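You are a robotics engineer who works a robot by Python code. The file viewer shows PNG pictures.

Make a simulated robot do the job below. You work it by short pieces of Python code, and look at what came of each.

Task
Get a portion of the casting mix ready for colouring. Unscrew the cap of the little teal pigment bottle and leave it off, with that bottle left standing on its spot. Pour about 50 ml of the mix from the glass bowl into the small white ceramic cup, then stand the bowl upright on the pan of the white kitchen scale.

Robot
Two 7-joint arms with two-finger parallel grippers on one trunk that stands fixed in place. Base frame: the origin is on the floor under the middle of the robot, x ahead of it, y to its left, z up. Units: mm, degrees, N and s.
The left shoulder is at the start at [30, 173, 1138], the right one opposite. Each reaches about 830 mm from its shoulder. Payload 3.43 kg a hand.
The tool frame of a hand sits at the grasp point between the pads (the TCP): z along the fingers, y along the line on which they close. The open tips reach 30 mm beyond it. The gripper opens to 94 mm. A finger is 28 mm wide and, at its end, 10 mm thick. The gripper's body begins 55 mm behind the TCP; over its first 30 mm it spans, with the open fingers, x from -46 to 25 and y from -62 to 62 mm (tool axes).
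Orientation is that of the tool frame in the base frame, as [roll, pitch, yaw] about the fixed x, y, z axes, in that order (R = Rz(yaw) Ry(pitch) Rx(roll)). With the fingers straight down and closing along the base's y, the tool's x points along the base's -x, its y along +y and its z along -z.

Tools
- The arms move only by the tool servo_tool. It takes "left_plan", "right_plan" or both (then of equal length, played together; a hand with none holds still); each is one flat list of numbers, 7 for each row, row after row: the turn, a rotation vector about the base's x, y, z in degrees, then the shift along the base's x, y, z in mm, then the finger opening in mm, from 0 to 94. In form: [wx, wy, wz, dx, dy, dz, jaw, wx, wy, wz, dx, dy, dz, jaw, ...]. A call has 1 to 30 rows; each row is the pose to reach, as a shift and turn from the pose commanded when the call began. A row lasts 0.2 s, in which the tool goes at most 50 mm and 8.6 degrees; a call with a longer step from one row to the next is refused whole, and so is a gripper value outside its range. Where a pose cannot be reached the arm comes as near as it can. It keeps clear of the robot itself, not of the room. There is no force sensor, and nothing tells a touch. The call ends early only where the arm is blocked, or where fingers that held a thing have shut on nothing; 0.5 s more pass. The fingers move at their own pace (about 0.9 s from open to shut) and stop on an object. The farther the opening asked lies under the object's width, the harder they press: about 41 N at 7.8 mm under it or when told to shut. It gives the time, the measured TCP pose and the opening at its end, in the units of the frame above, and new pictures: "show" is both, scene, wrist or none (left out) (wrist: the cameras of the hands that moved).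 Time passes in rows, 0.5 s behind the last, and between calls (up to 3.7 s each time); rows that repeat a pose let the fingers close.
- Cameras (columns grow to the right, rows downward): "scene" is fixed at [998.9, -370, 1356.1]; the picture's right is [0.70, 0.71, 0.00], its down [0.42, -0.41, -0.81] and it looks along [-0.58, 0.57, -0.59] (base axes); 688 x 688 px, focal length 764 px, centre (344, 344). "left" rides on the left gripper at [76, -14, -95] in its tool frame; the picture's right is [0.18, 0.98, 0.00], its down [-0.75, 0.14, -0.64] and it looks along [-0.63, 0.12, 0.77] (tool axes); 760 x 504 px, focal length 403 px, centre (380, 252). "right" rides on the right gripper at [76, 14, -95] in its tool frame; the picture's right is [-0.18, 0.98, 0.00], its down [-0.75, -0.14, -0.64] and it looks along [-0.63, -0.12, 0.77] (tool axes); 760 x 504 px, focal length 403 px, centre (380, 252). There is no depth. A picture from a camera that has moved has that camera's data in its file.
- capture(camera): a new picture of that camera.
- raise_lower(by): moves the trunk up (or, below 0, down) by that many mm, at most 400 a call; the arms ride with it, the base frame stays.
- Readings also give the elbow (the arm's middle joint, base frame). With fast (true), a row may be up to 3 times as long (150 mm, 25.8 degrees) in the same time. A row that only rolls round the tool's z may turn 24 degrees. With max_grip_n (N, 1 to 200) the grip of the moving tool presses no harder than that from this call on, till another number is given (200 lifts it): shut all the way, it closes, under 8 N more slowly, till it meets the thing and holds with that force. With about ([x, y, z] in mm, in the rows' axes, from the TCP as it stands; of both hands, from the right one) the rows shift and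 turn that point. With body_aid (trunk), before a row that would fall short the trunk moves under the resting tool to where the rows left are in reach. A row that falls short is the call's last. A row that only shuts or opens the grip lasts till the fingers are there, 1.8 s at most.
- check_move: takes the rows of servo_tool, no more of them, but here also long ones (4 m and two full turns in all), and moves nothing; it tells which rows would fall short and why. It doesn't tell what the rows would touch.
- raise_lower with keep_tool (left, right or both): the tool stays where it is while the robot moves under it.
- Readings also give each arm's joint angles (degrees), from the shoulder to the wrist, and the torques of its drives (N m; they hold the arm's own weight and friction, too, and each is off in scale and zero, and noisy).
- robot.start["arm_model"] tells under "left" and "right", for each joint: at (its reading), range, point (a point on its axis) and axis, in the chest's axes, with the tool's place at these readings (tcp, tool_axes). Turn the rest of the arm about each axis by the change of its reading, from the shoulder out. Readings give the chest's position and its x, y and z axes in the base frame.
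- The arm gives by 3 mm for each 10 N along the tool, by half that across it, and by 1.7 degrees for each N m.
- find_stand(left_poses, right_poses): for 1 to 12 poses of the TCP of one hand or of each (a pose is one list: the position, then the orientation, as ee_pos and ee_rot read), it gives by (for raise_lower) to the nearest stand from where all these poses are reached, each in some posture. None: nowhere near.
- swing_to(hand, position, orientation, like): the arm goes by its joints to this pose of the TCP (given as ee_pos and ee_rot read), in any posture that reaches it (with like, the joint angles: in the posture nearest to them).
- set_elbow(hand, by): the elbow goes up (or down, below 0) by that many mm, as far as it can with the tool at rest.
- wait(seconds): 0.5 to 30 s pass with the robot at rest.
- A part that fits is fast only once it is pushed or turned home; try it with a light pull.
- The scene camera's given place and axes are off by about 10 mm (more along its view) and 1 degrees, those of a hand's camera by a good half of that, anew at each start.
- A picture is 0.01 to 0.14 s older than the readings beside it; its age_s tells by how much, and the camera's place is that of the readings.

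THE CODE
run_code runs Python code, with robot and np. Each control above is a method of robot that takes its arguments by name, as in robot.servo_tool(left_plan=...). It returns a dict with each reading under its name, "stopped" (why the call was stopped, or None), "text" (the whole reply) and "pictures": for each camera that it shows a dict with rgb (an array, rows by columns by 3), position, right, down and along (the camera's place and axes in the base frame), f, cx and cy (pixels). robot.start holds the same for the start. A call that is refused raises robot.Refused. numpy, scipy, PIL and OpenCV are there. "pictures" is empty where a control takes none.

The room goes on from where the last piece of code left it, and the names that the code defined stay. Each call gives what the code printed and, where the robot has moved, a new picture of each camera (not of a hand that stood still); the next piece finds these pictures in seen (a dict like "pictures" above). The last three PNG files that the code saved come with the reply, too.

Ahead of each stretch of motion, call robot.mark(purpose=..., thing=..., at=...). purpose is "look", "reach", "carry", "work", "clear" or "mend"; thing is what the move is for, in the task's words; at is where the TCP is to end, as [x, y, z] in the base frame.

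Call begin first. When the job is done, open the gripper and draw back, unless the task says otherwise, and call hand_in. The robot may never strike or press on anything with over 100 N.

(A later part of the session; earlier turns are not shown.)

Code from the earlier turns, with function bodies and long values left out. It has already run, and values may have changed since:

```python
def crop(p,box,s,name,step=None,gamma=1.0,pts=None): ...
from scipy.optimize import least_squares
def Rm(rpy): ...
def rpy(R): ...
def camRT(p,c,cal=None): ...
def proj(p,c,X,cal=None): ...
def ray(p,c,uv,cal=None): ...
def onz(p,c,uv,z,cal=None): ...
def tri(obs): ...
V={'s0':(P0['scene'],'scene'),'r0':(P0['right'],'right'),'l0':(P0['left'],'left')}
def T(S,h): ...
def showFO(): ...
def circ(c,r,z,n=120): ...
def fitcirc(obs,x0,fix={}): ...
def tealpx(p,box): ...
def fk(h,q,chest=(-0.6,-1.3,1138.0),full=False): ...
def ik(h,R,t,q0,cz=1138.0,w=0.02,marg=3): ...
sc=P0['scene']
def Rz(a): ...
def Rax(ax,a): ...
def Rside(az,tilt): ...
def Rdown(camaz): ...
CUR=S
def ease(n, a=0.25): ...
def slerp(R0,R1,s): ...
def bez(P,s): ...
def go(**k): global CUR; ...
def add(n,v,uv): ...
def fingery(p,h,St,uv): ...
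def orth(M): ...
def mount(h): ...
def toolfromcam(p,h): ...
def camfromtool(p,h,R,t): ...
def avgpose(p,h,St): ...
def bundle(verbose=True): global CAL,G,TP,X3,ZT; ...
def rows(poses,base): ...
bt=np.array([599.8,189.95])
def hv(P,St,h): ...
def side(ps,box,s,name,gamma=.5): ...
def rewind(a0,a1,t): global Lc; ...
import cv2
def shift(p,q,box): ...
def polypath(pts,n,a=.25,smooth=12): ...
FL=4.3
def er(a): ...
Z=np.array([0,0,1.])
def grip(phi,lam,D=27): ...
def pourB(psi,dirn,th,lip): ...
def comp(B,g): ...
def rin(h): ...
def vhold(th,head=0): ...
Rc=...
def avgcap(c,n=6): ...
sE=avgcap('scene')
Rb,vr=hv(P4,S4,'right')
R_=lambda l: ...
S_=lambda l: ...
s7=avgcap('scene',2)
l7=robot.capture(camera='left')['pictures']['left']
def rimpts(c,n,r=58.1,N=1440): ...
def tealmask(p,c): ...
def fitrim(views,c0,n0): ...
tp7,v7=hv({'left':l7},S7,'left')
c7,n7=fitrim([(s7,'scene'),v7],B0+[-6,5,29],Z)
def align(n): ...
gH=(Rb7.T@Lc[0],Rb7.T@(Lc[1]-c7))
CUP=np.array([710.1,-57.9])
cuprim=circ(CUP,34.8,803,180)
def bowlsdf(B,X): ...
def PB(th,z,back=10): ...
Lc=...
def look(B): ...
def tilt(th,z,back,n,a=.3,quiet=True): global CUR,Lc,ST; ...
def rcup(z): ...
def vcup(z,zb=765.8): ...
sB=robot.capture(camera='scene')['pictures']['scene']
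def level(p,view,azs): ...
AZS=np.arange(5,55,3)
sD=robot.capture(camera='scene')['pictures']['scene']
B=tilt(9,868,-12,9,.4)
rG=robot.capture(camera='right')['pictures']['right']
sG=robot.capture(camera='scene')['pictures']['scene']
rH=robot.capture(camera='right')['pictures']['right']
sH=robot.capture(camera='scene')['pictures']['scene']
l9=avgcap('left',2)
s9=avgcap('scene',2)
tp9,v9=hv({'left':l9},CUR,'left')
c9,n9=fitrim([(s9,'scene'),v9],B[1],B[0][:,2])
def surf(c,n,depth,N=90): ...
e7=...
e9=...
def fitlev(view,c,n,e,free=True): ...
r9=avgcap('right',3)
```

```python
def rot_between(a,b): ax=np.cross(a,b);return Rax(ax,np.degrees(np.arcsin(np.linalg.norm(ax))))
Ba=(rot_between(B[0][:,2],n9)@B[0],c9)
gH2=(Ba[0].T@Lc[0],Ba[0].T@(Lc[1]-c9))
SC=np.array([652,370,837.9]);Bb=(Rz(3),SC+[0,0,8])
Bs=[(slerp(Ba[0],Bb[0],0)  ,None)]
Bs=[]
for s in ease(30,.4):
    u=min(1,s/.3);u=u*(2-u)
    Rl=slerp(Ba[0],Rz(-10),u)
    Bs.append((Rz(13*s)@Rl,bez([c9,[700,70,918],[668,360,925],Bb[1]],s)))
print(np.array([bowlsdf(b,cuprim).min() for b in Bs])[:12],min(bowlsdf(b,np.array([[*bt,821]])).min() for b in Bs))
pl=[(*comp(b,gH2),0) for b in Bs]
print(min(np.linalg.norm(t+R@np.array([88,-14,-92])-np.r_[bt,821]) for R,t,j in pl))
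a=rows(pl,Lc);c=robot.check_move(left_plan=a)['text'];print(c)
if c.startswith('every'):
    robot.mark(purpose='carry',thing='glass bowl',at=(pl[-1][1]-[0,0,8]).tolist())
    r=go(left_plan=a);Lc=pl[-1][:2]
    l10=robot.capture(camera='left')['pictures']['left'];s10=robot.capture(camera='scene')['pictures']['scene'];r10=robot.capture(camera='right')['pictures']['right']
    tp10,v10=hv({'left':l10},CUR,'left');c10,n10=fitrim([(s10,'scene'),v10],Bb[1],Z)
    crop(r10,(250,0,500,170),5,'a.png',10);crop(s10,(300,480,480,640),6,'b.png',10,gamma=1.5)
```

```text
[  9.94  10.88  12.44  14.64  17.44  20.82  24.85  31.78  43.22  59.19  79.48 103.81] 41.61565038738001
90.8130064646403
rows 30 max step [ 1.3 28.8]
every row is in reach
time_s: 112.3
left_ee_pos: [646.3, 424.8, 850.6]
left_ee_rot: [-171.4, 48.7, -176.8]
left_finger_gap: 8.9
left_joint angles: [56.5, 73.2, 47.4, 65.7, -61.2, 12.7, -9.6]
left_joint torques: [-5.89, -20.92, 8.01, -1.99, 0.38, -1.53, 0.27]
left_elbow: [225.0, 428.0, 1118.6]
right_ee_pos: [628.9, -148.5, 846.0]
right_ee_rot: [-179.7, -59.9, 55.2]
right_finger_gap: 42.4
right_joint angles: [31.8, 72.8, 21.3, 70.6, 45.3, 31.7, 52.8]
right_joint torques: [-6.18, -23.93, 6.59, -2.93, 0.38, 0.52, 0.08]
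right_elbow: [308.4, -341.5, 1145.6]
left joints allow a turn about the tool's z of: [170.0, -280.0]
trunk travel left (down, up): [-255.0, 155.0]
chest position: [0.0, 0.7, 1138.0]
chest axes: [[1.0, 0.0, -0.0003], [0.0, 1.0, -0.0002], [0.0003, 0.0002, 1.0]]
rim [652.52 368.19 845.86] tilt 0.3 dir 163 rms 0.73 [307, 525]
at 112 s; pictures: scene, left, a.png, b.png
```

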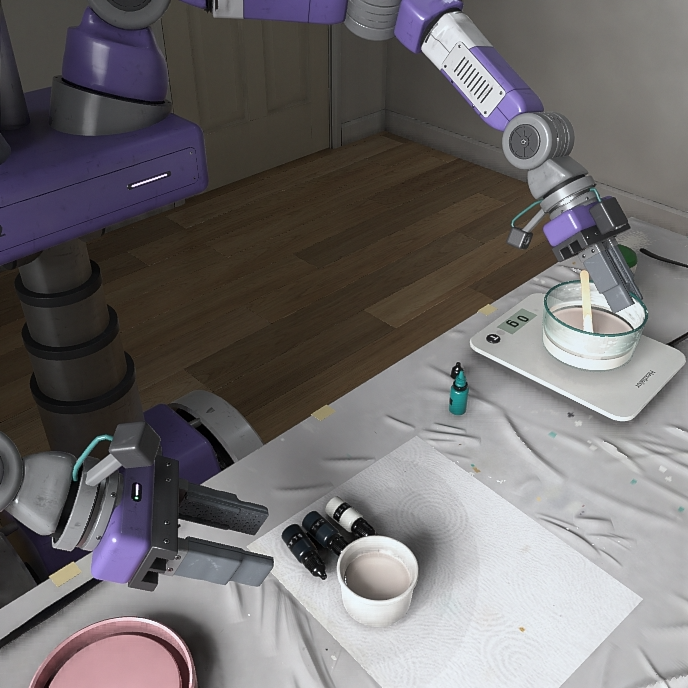

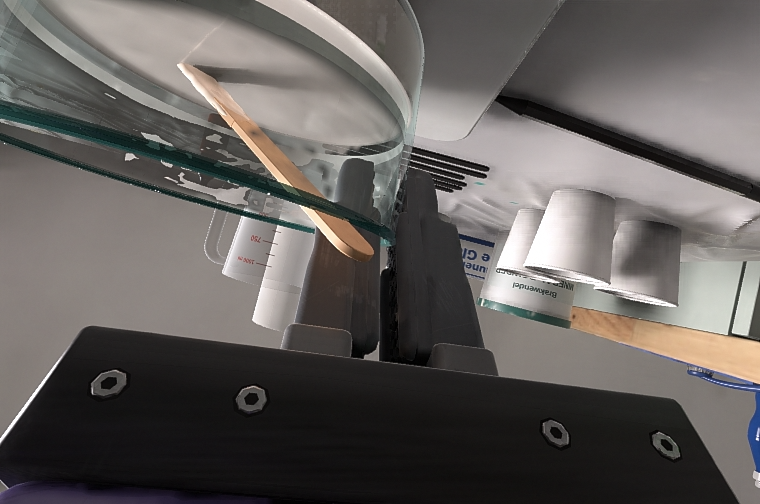

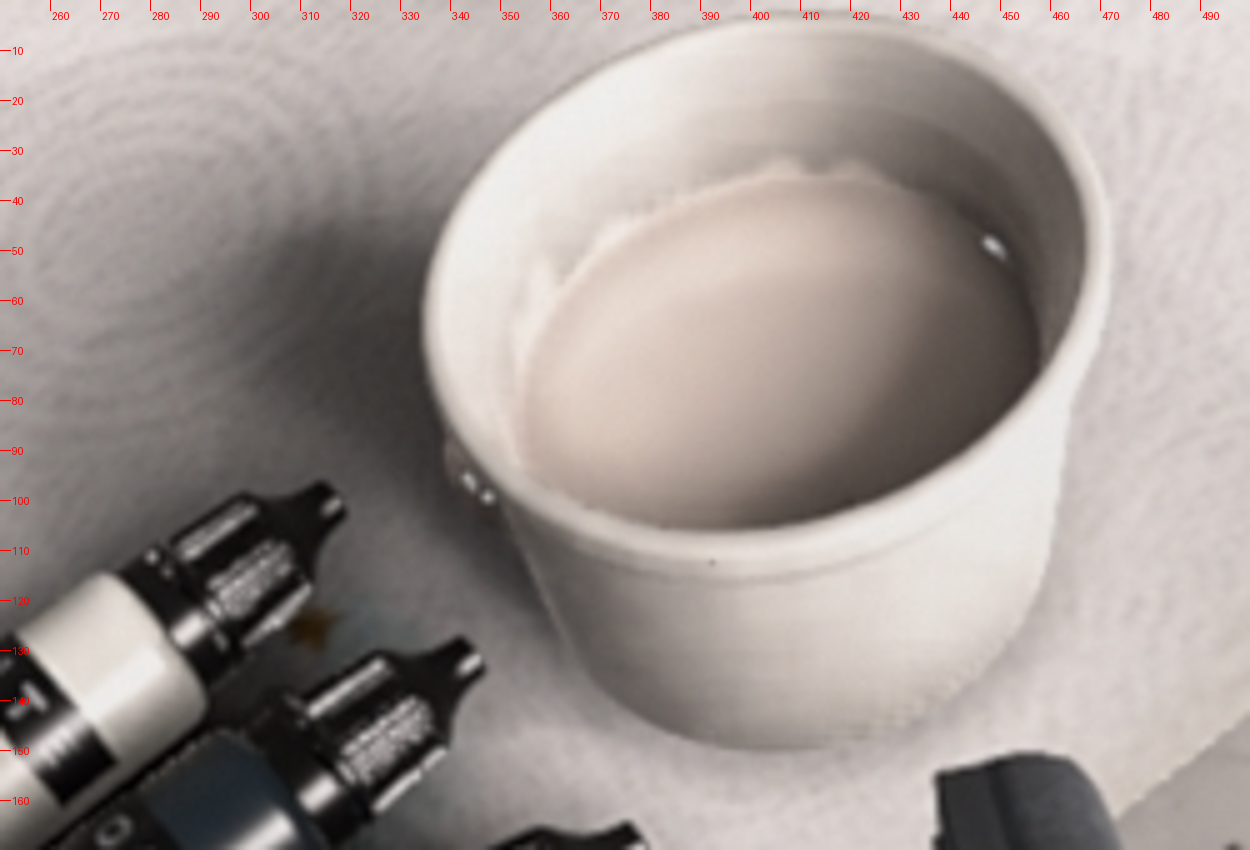

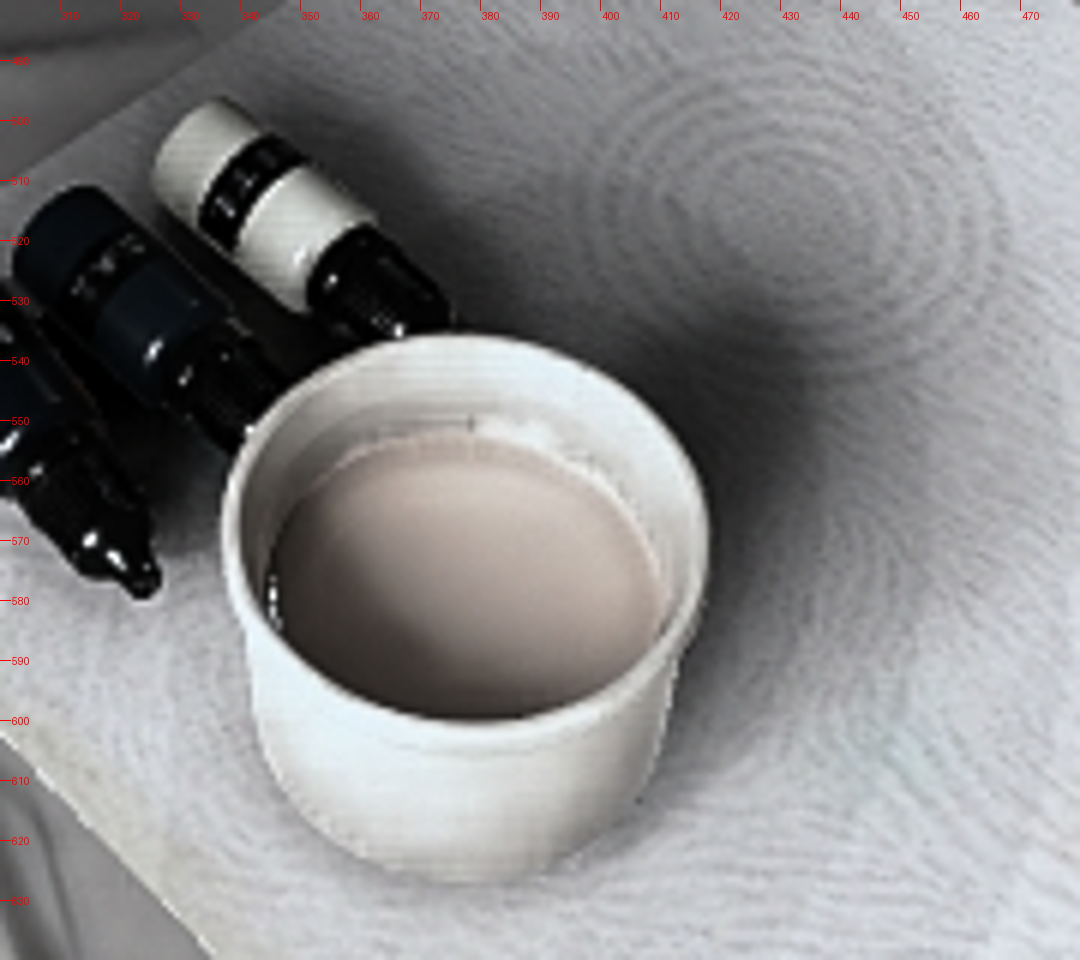

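```python
pl=[(Lc[0],Lc[1]+np.array([0,1,-8.8])*s,0) for s in (.2,.5,.75,.9,1)]
robot.mark(purpose='carry',thing='glass bowl',at=pl[-1][1].tolist())
r=go(left_plan=rows(pl,Lc));Lc=pl[-1][:2]
s11=robot.capture(camera='scene')['pictures']['scene'];l11=robot.capture(camera='left')['pictures']['left']
crop(s11,(460,240,688,430),5,'a.png')
side([l10,l11],(0,0,460,300),2,'b.png',gamma=1)
```

```text
rows 5 max step [0.  2.7]
time_s: 113.8
left_ee_pos: [647.6, 426.3, 842.7]
left_ee_rot: [-171.2, 48.5, -176.7]
left_finger_gap: 8.9
left_joint angles: [56.7, 74.7, 48.2, 64.3, -61.1, 13.0, -11.1]
left_joint torques: [-5.2, -20.72, 7.7, -1.81, 0.25, -1.41, 0.21]
left_elbow: [227.2, 430.9, 1109.0]
right_ee_pos: [628.8, -148.6, 846.0]
right_ee_rot: [-179.7, -60.1, 55.1]
right_finger_gap: 42.4
right_joint angles: [31.8, 72.8, 21.3, 70.6, 45.3, 31.7, 52.8]
right_joint torques: [-5.96, -23.84, 6.44, -2.58, 0.28, 0.52, 0.03]
right_elbow: [308.4, -341.5, 1145.6]
left joints allow a turn about the tool's z of: [170.0, -280.0]
trunk travel left (down, up): [-255.0, 155.0]
chest position: [-0.1, 0.6, 1138.0]
chest axes: [[1.0, 0.0, -0.0003], [0.0, 1.0, -0.0001], [0.0003, 0.0001, 1.0]]
at 114 s; pictures: scene, left, a.png, b.png
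```

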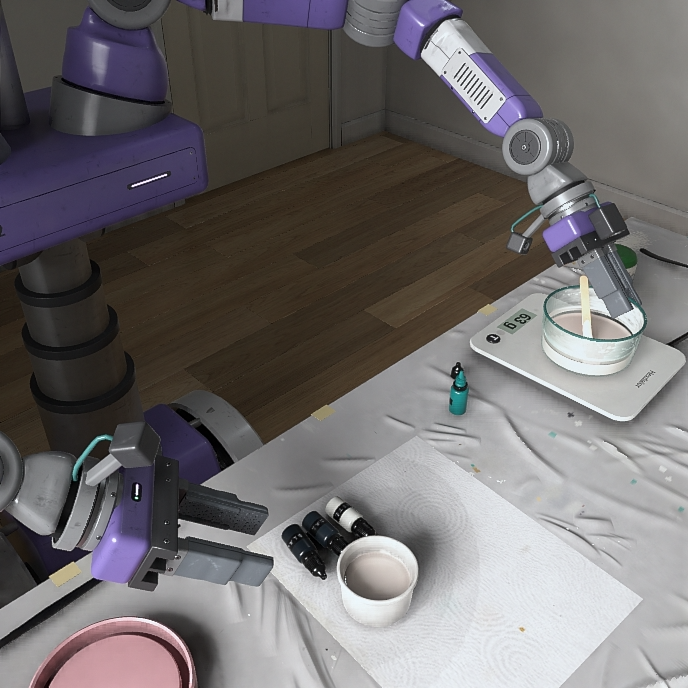

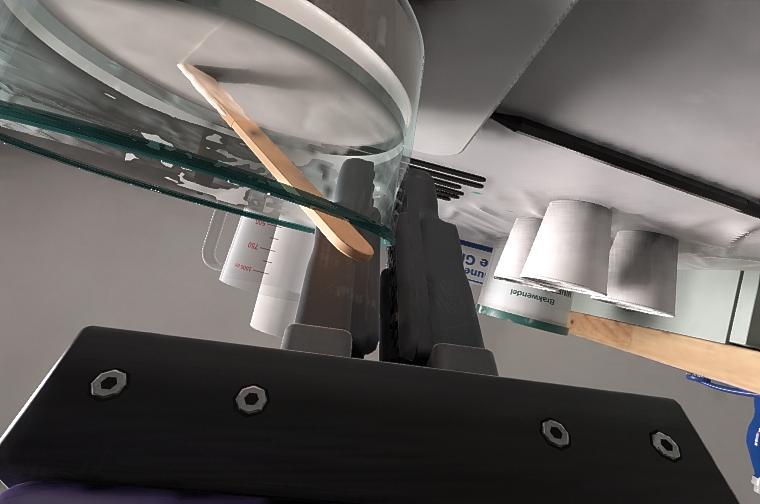

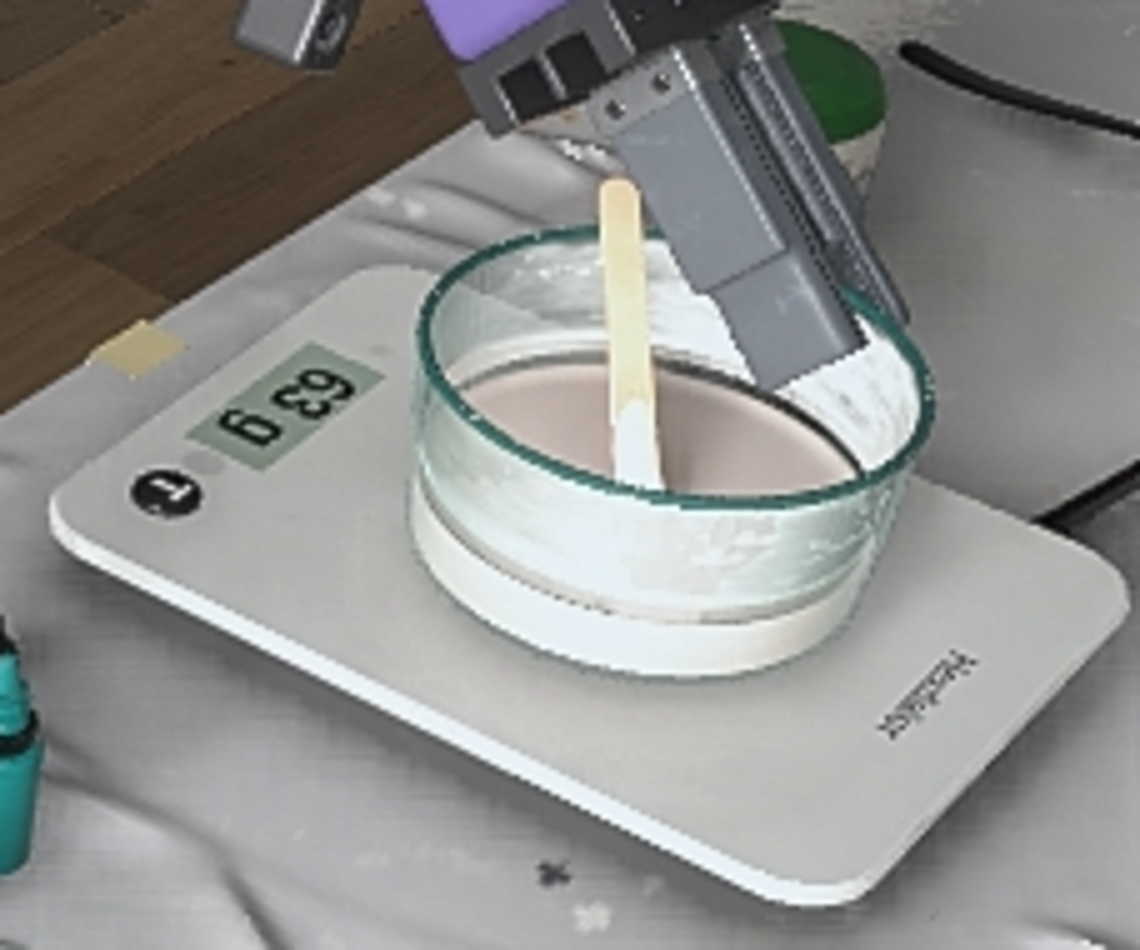

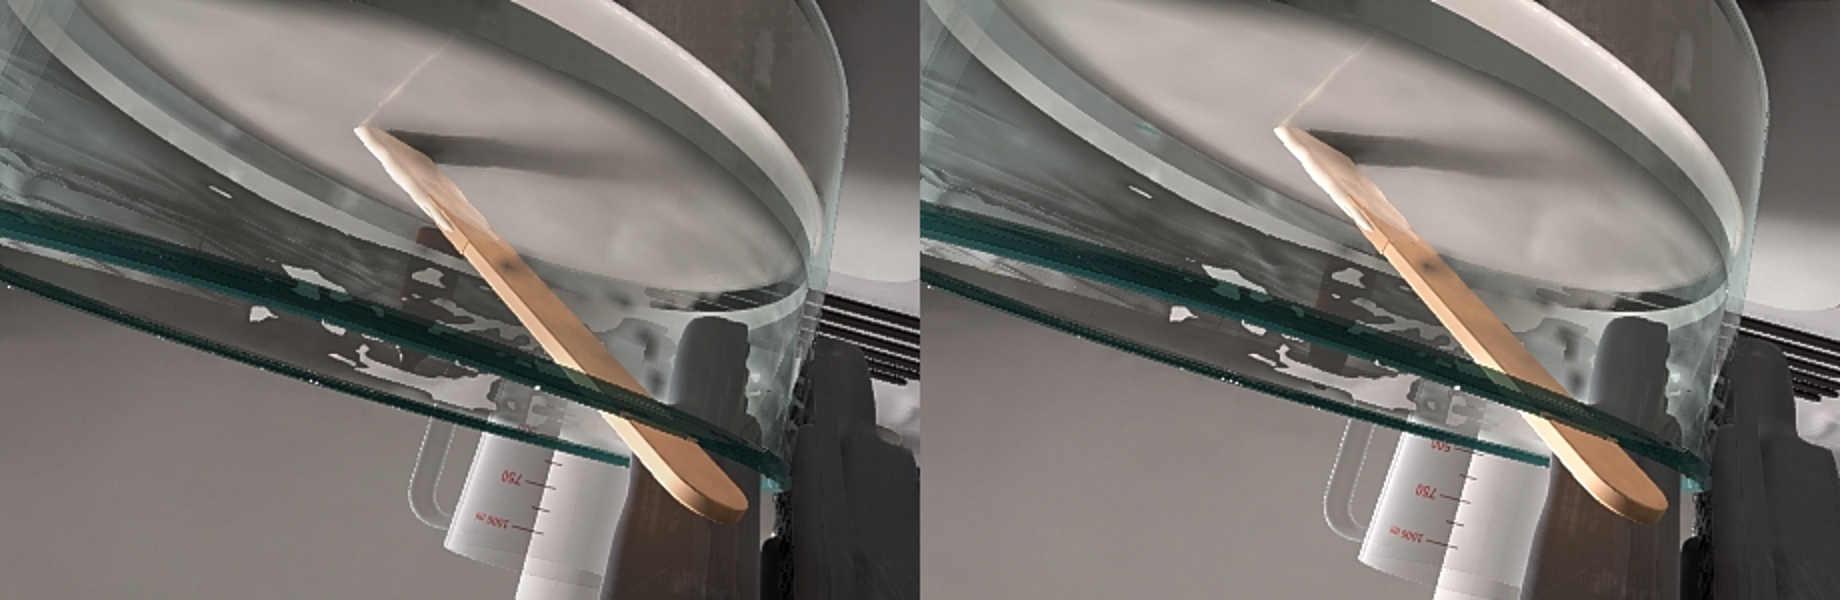

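```python
rZ=avgcap('right',2);print(level(rZ,vr,AZS+10))
t1=Lc[1]+[0,0,-1.3]
endL=t1+[-110,10,125]
pl=[(Lc[0],t1,0),(Lc[0],t1,23)]+[(Lc[0],bez([t1,t1+[0,6,85],endL],s),23+40*max(0,(s-.4)/.6)) for s in ease(13,.4)]
endR=Rc[1]+[-70,-70,70]
pr=[(Rc[0],Rc[1],42)]*2+[(Rc[0],bez([Rc[1],endR],s),42) for s in ease(13,.4)]
a,b=rows(pl,Lc),rows(pr,Rc);c=robot.check_move(left_plan=a,right_plan=b)['text'];print(c)
if c.startswith('every'):
    robot.mark(purpose='clear',thing='glass bowl',at=endL.tolist())
    r=go(left_plan=a,right_plan=b);Lc=pl[-1][:2];Rc=pr[-1][:2]
s12=avgcap('scene',3)
crop(s12,(430,230,688,430),5,'a.png')
side([sc,s12],(240,220,688,660),2,'b.png',gamma=1)
print(level(s12,(sc,'scene'),np.arange(150,200,3)))
```

```text
(np.float64(787.5), np.float64(50.4))
rows 15 max step [ 0.  22.9]
rows 15 max step [ 0.  15.5]
every row is in reach
time_s: 118.2
left_ee_pos: [537.5, 436.5, 963.6]
left_ee_rot: [-171.1, 48.4, -176.5]
left_finger_gap: 63.0
left_joint angles: [72.2, 45.2, 48.5, 99.3, -55.7, 5.7, -2.5]
left_joint torques: [-3.99, -15.38, 6.02, -3.23, -0.11, -0.86, 0.03]
left_elbow: [130.5, 457.2, 1260.0]
right_ee_pos: [558.3, -218.1, 916.3]
right_ee_rot: [-179.7, -60.1, 55.2]
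right_finger_gap: 42.4
right_joint angles: [43.4, 54.8, 23.7, 91.2, 46.4, 33.9, 48.7]
right_joint torques: [-5.06, -21.93, 6.55, -2.97, 0.3, 0.5, 0.02]
right_elbow: [245.4, -400.8, 1225.2]
left joints allow a turn about the tool's z of: [190.0, -300.0]
right joints allow a turn about the tool's z of: [140.0, -300.0]
trunk travel left (down, up): [-255.0, 155.0]
chest position: [-0.4, 0.5, 1138.0]
chest axes: [[1.0, 0.0, 0.0], [0.0, 1.0, 0.0], [0.0, 0.0, 1.0]]
(np.float64(786.5), np.float64(47.9))
at 118 s; pictures: scene, right, left, a.png, b.png
```

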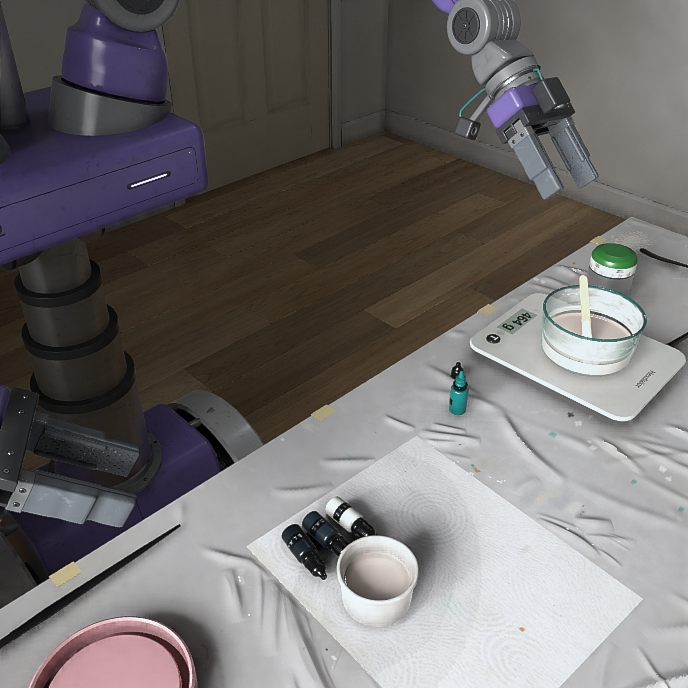

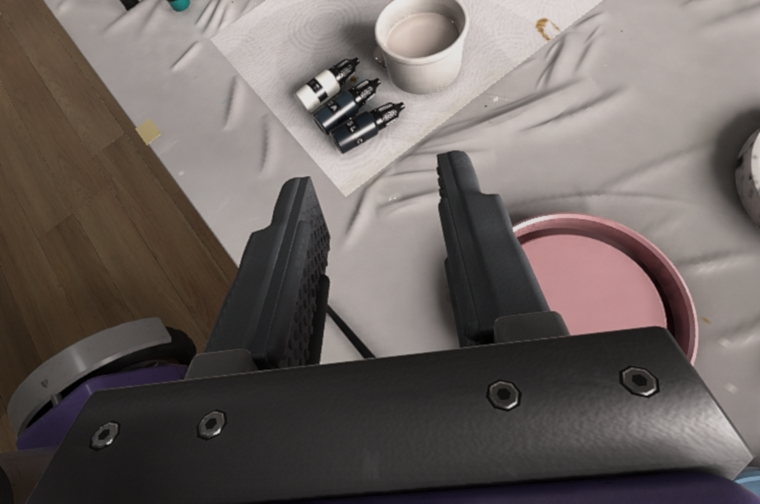

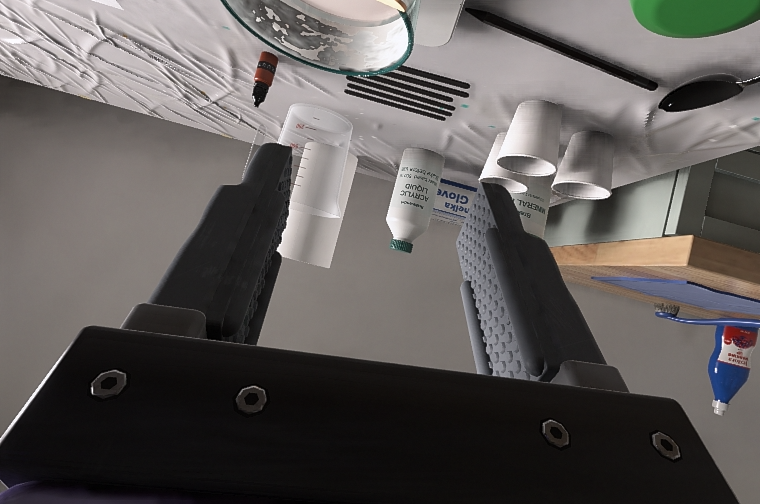

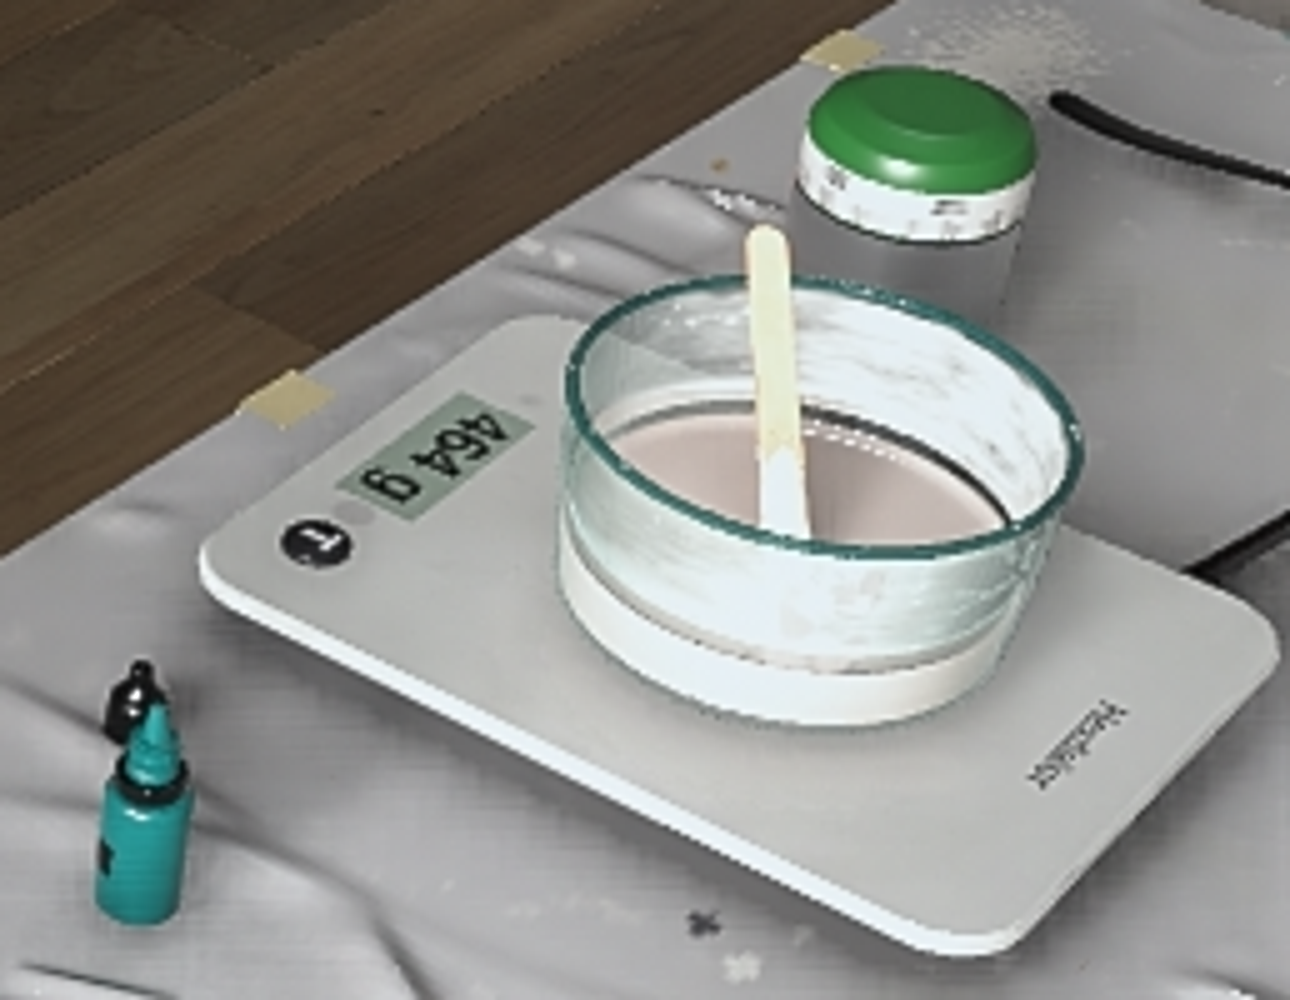

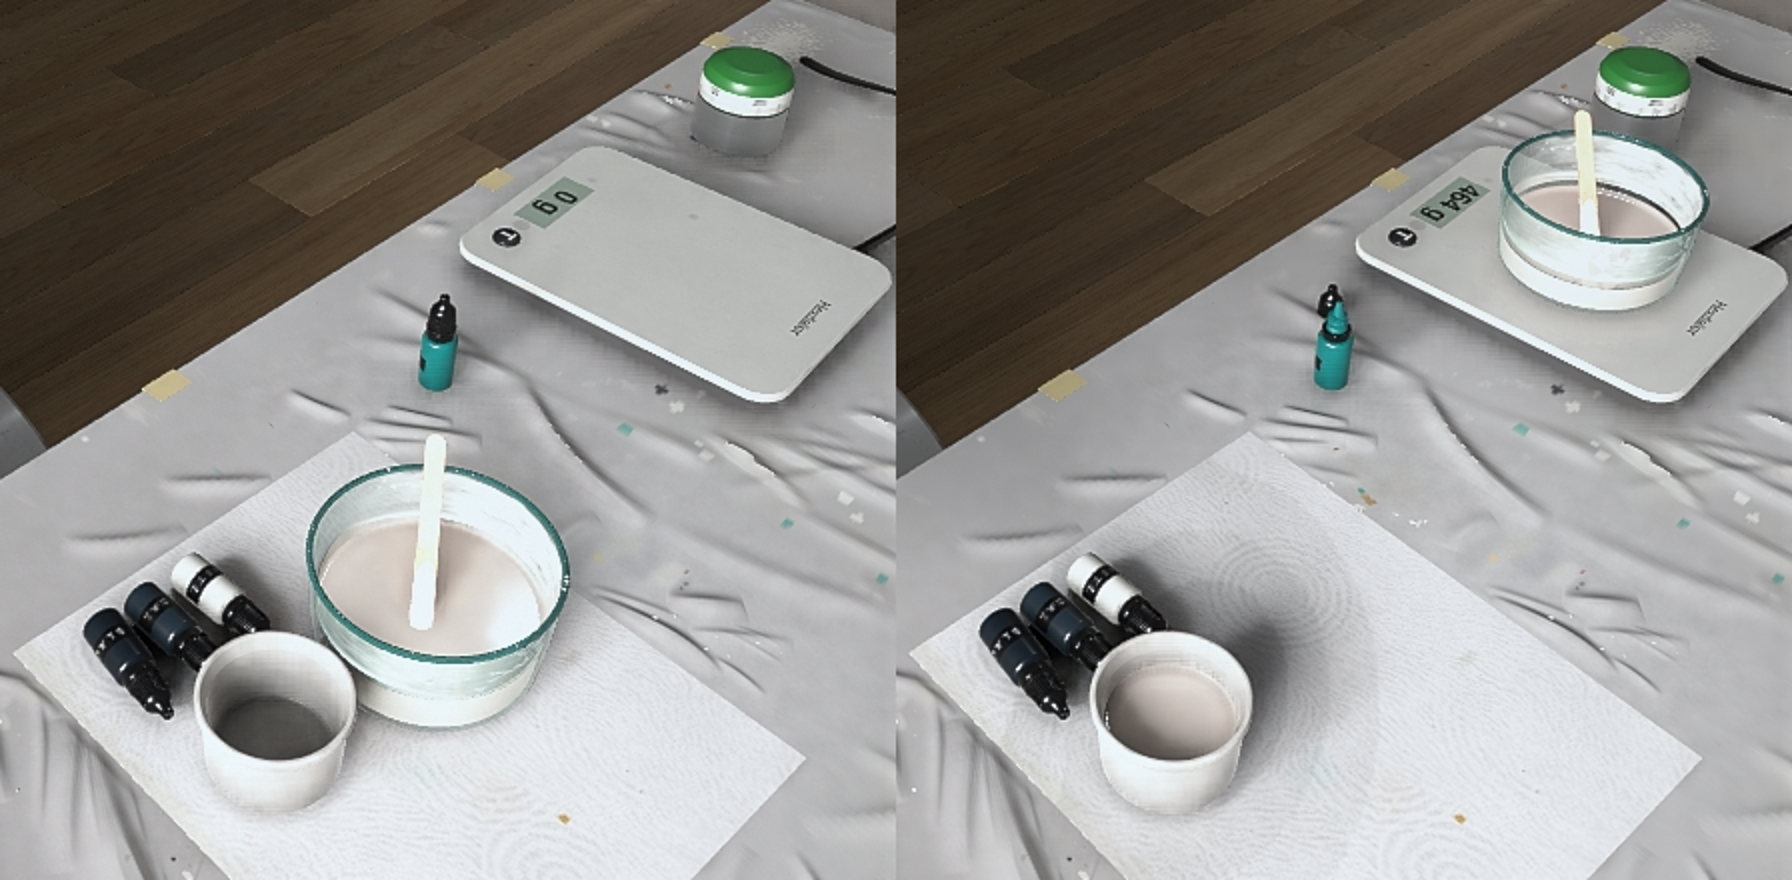

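```python
s13=avgcap('scene',3)
def ratio(p):
    a=cv2.GaussianBlur(np.asarray(p['rgb'],float).mean(2),(0,0),1.2)/cv2.GaussianBlur(sE['rgb'].mean(2),(0,0),1.2)
    a/=np.median(a[600:660,540:590]);return {'rgb':np.repeat(np.clip(128+(a-1)*1500,0,255)[...,None],3,2)}
side([ratio(p) for p in (sB,sD,s13)],(230,420,560,688),2,'a.png',gamma=1)
print(level(s13,(sc,'scene'),np.arange(150,200,3)))
```

```text
(np.float64(786.75), np.float64(48.5))
at 118 s; pictures: a.png
```

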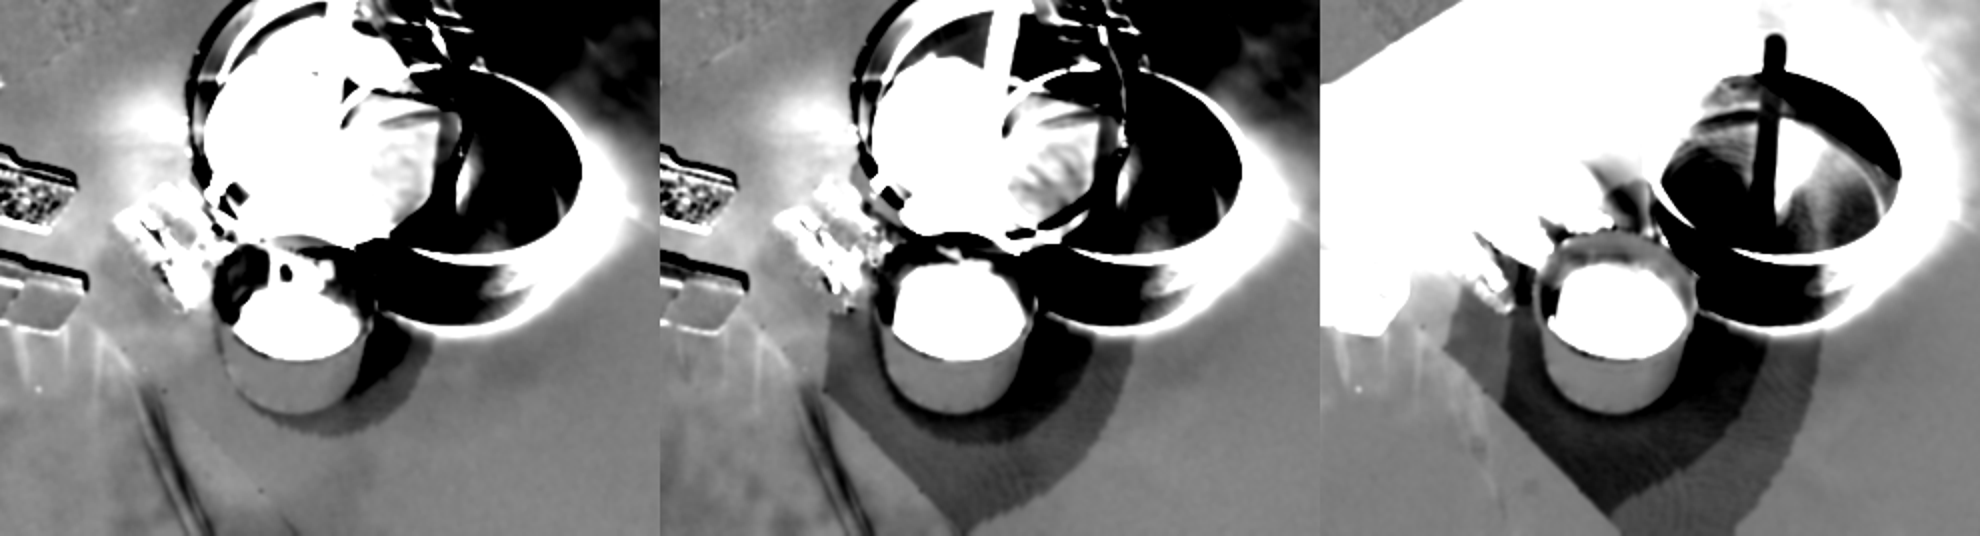

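Request:
hand_in()

```text
Handed in.
```

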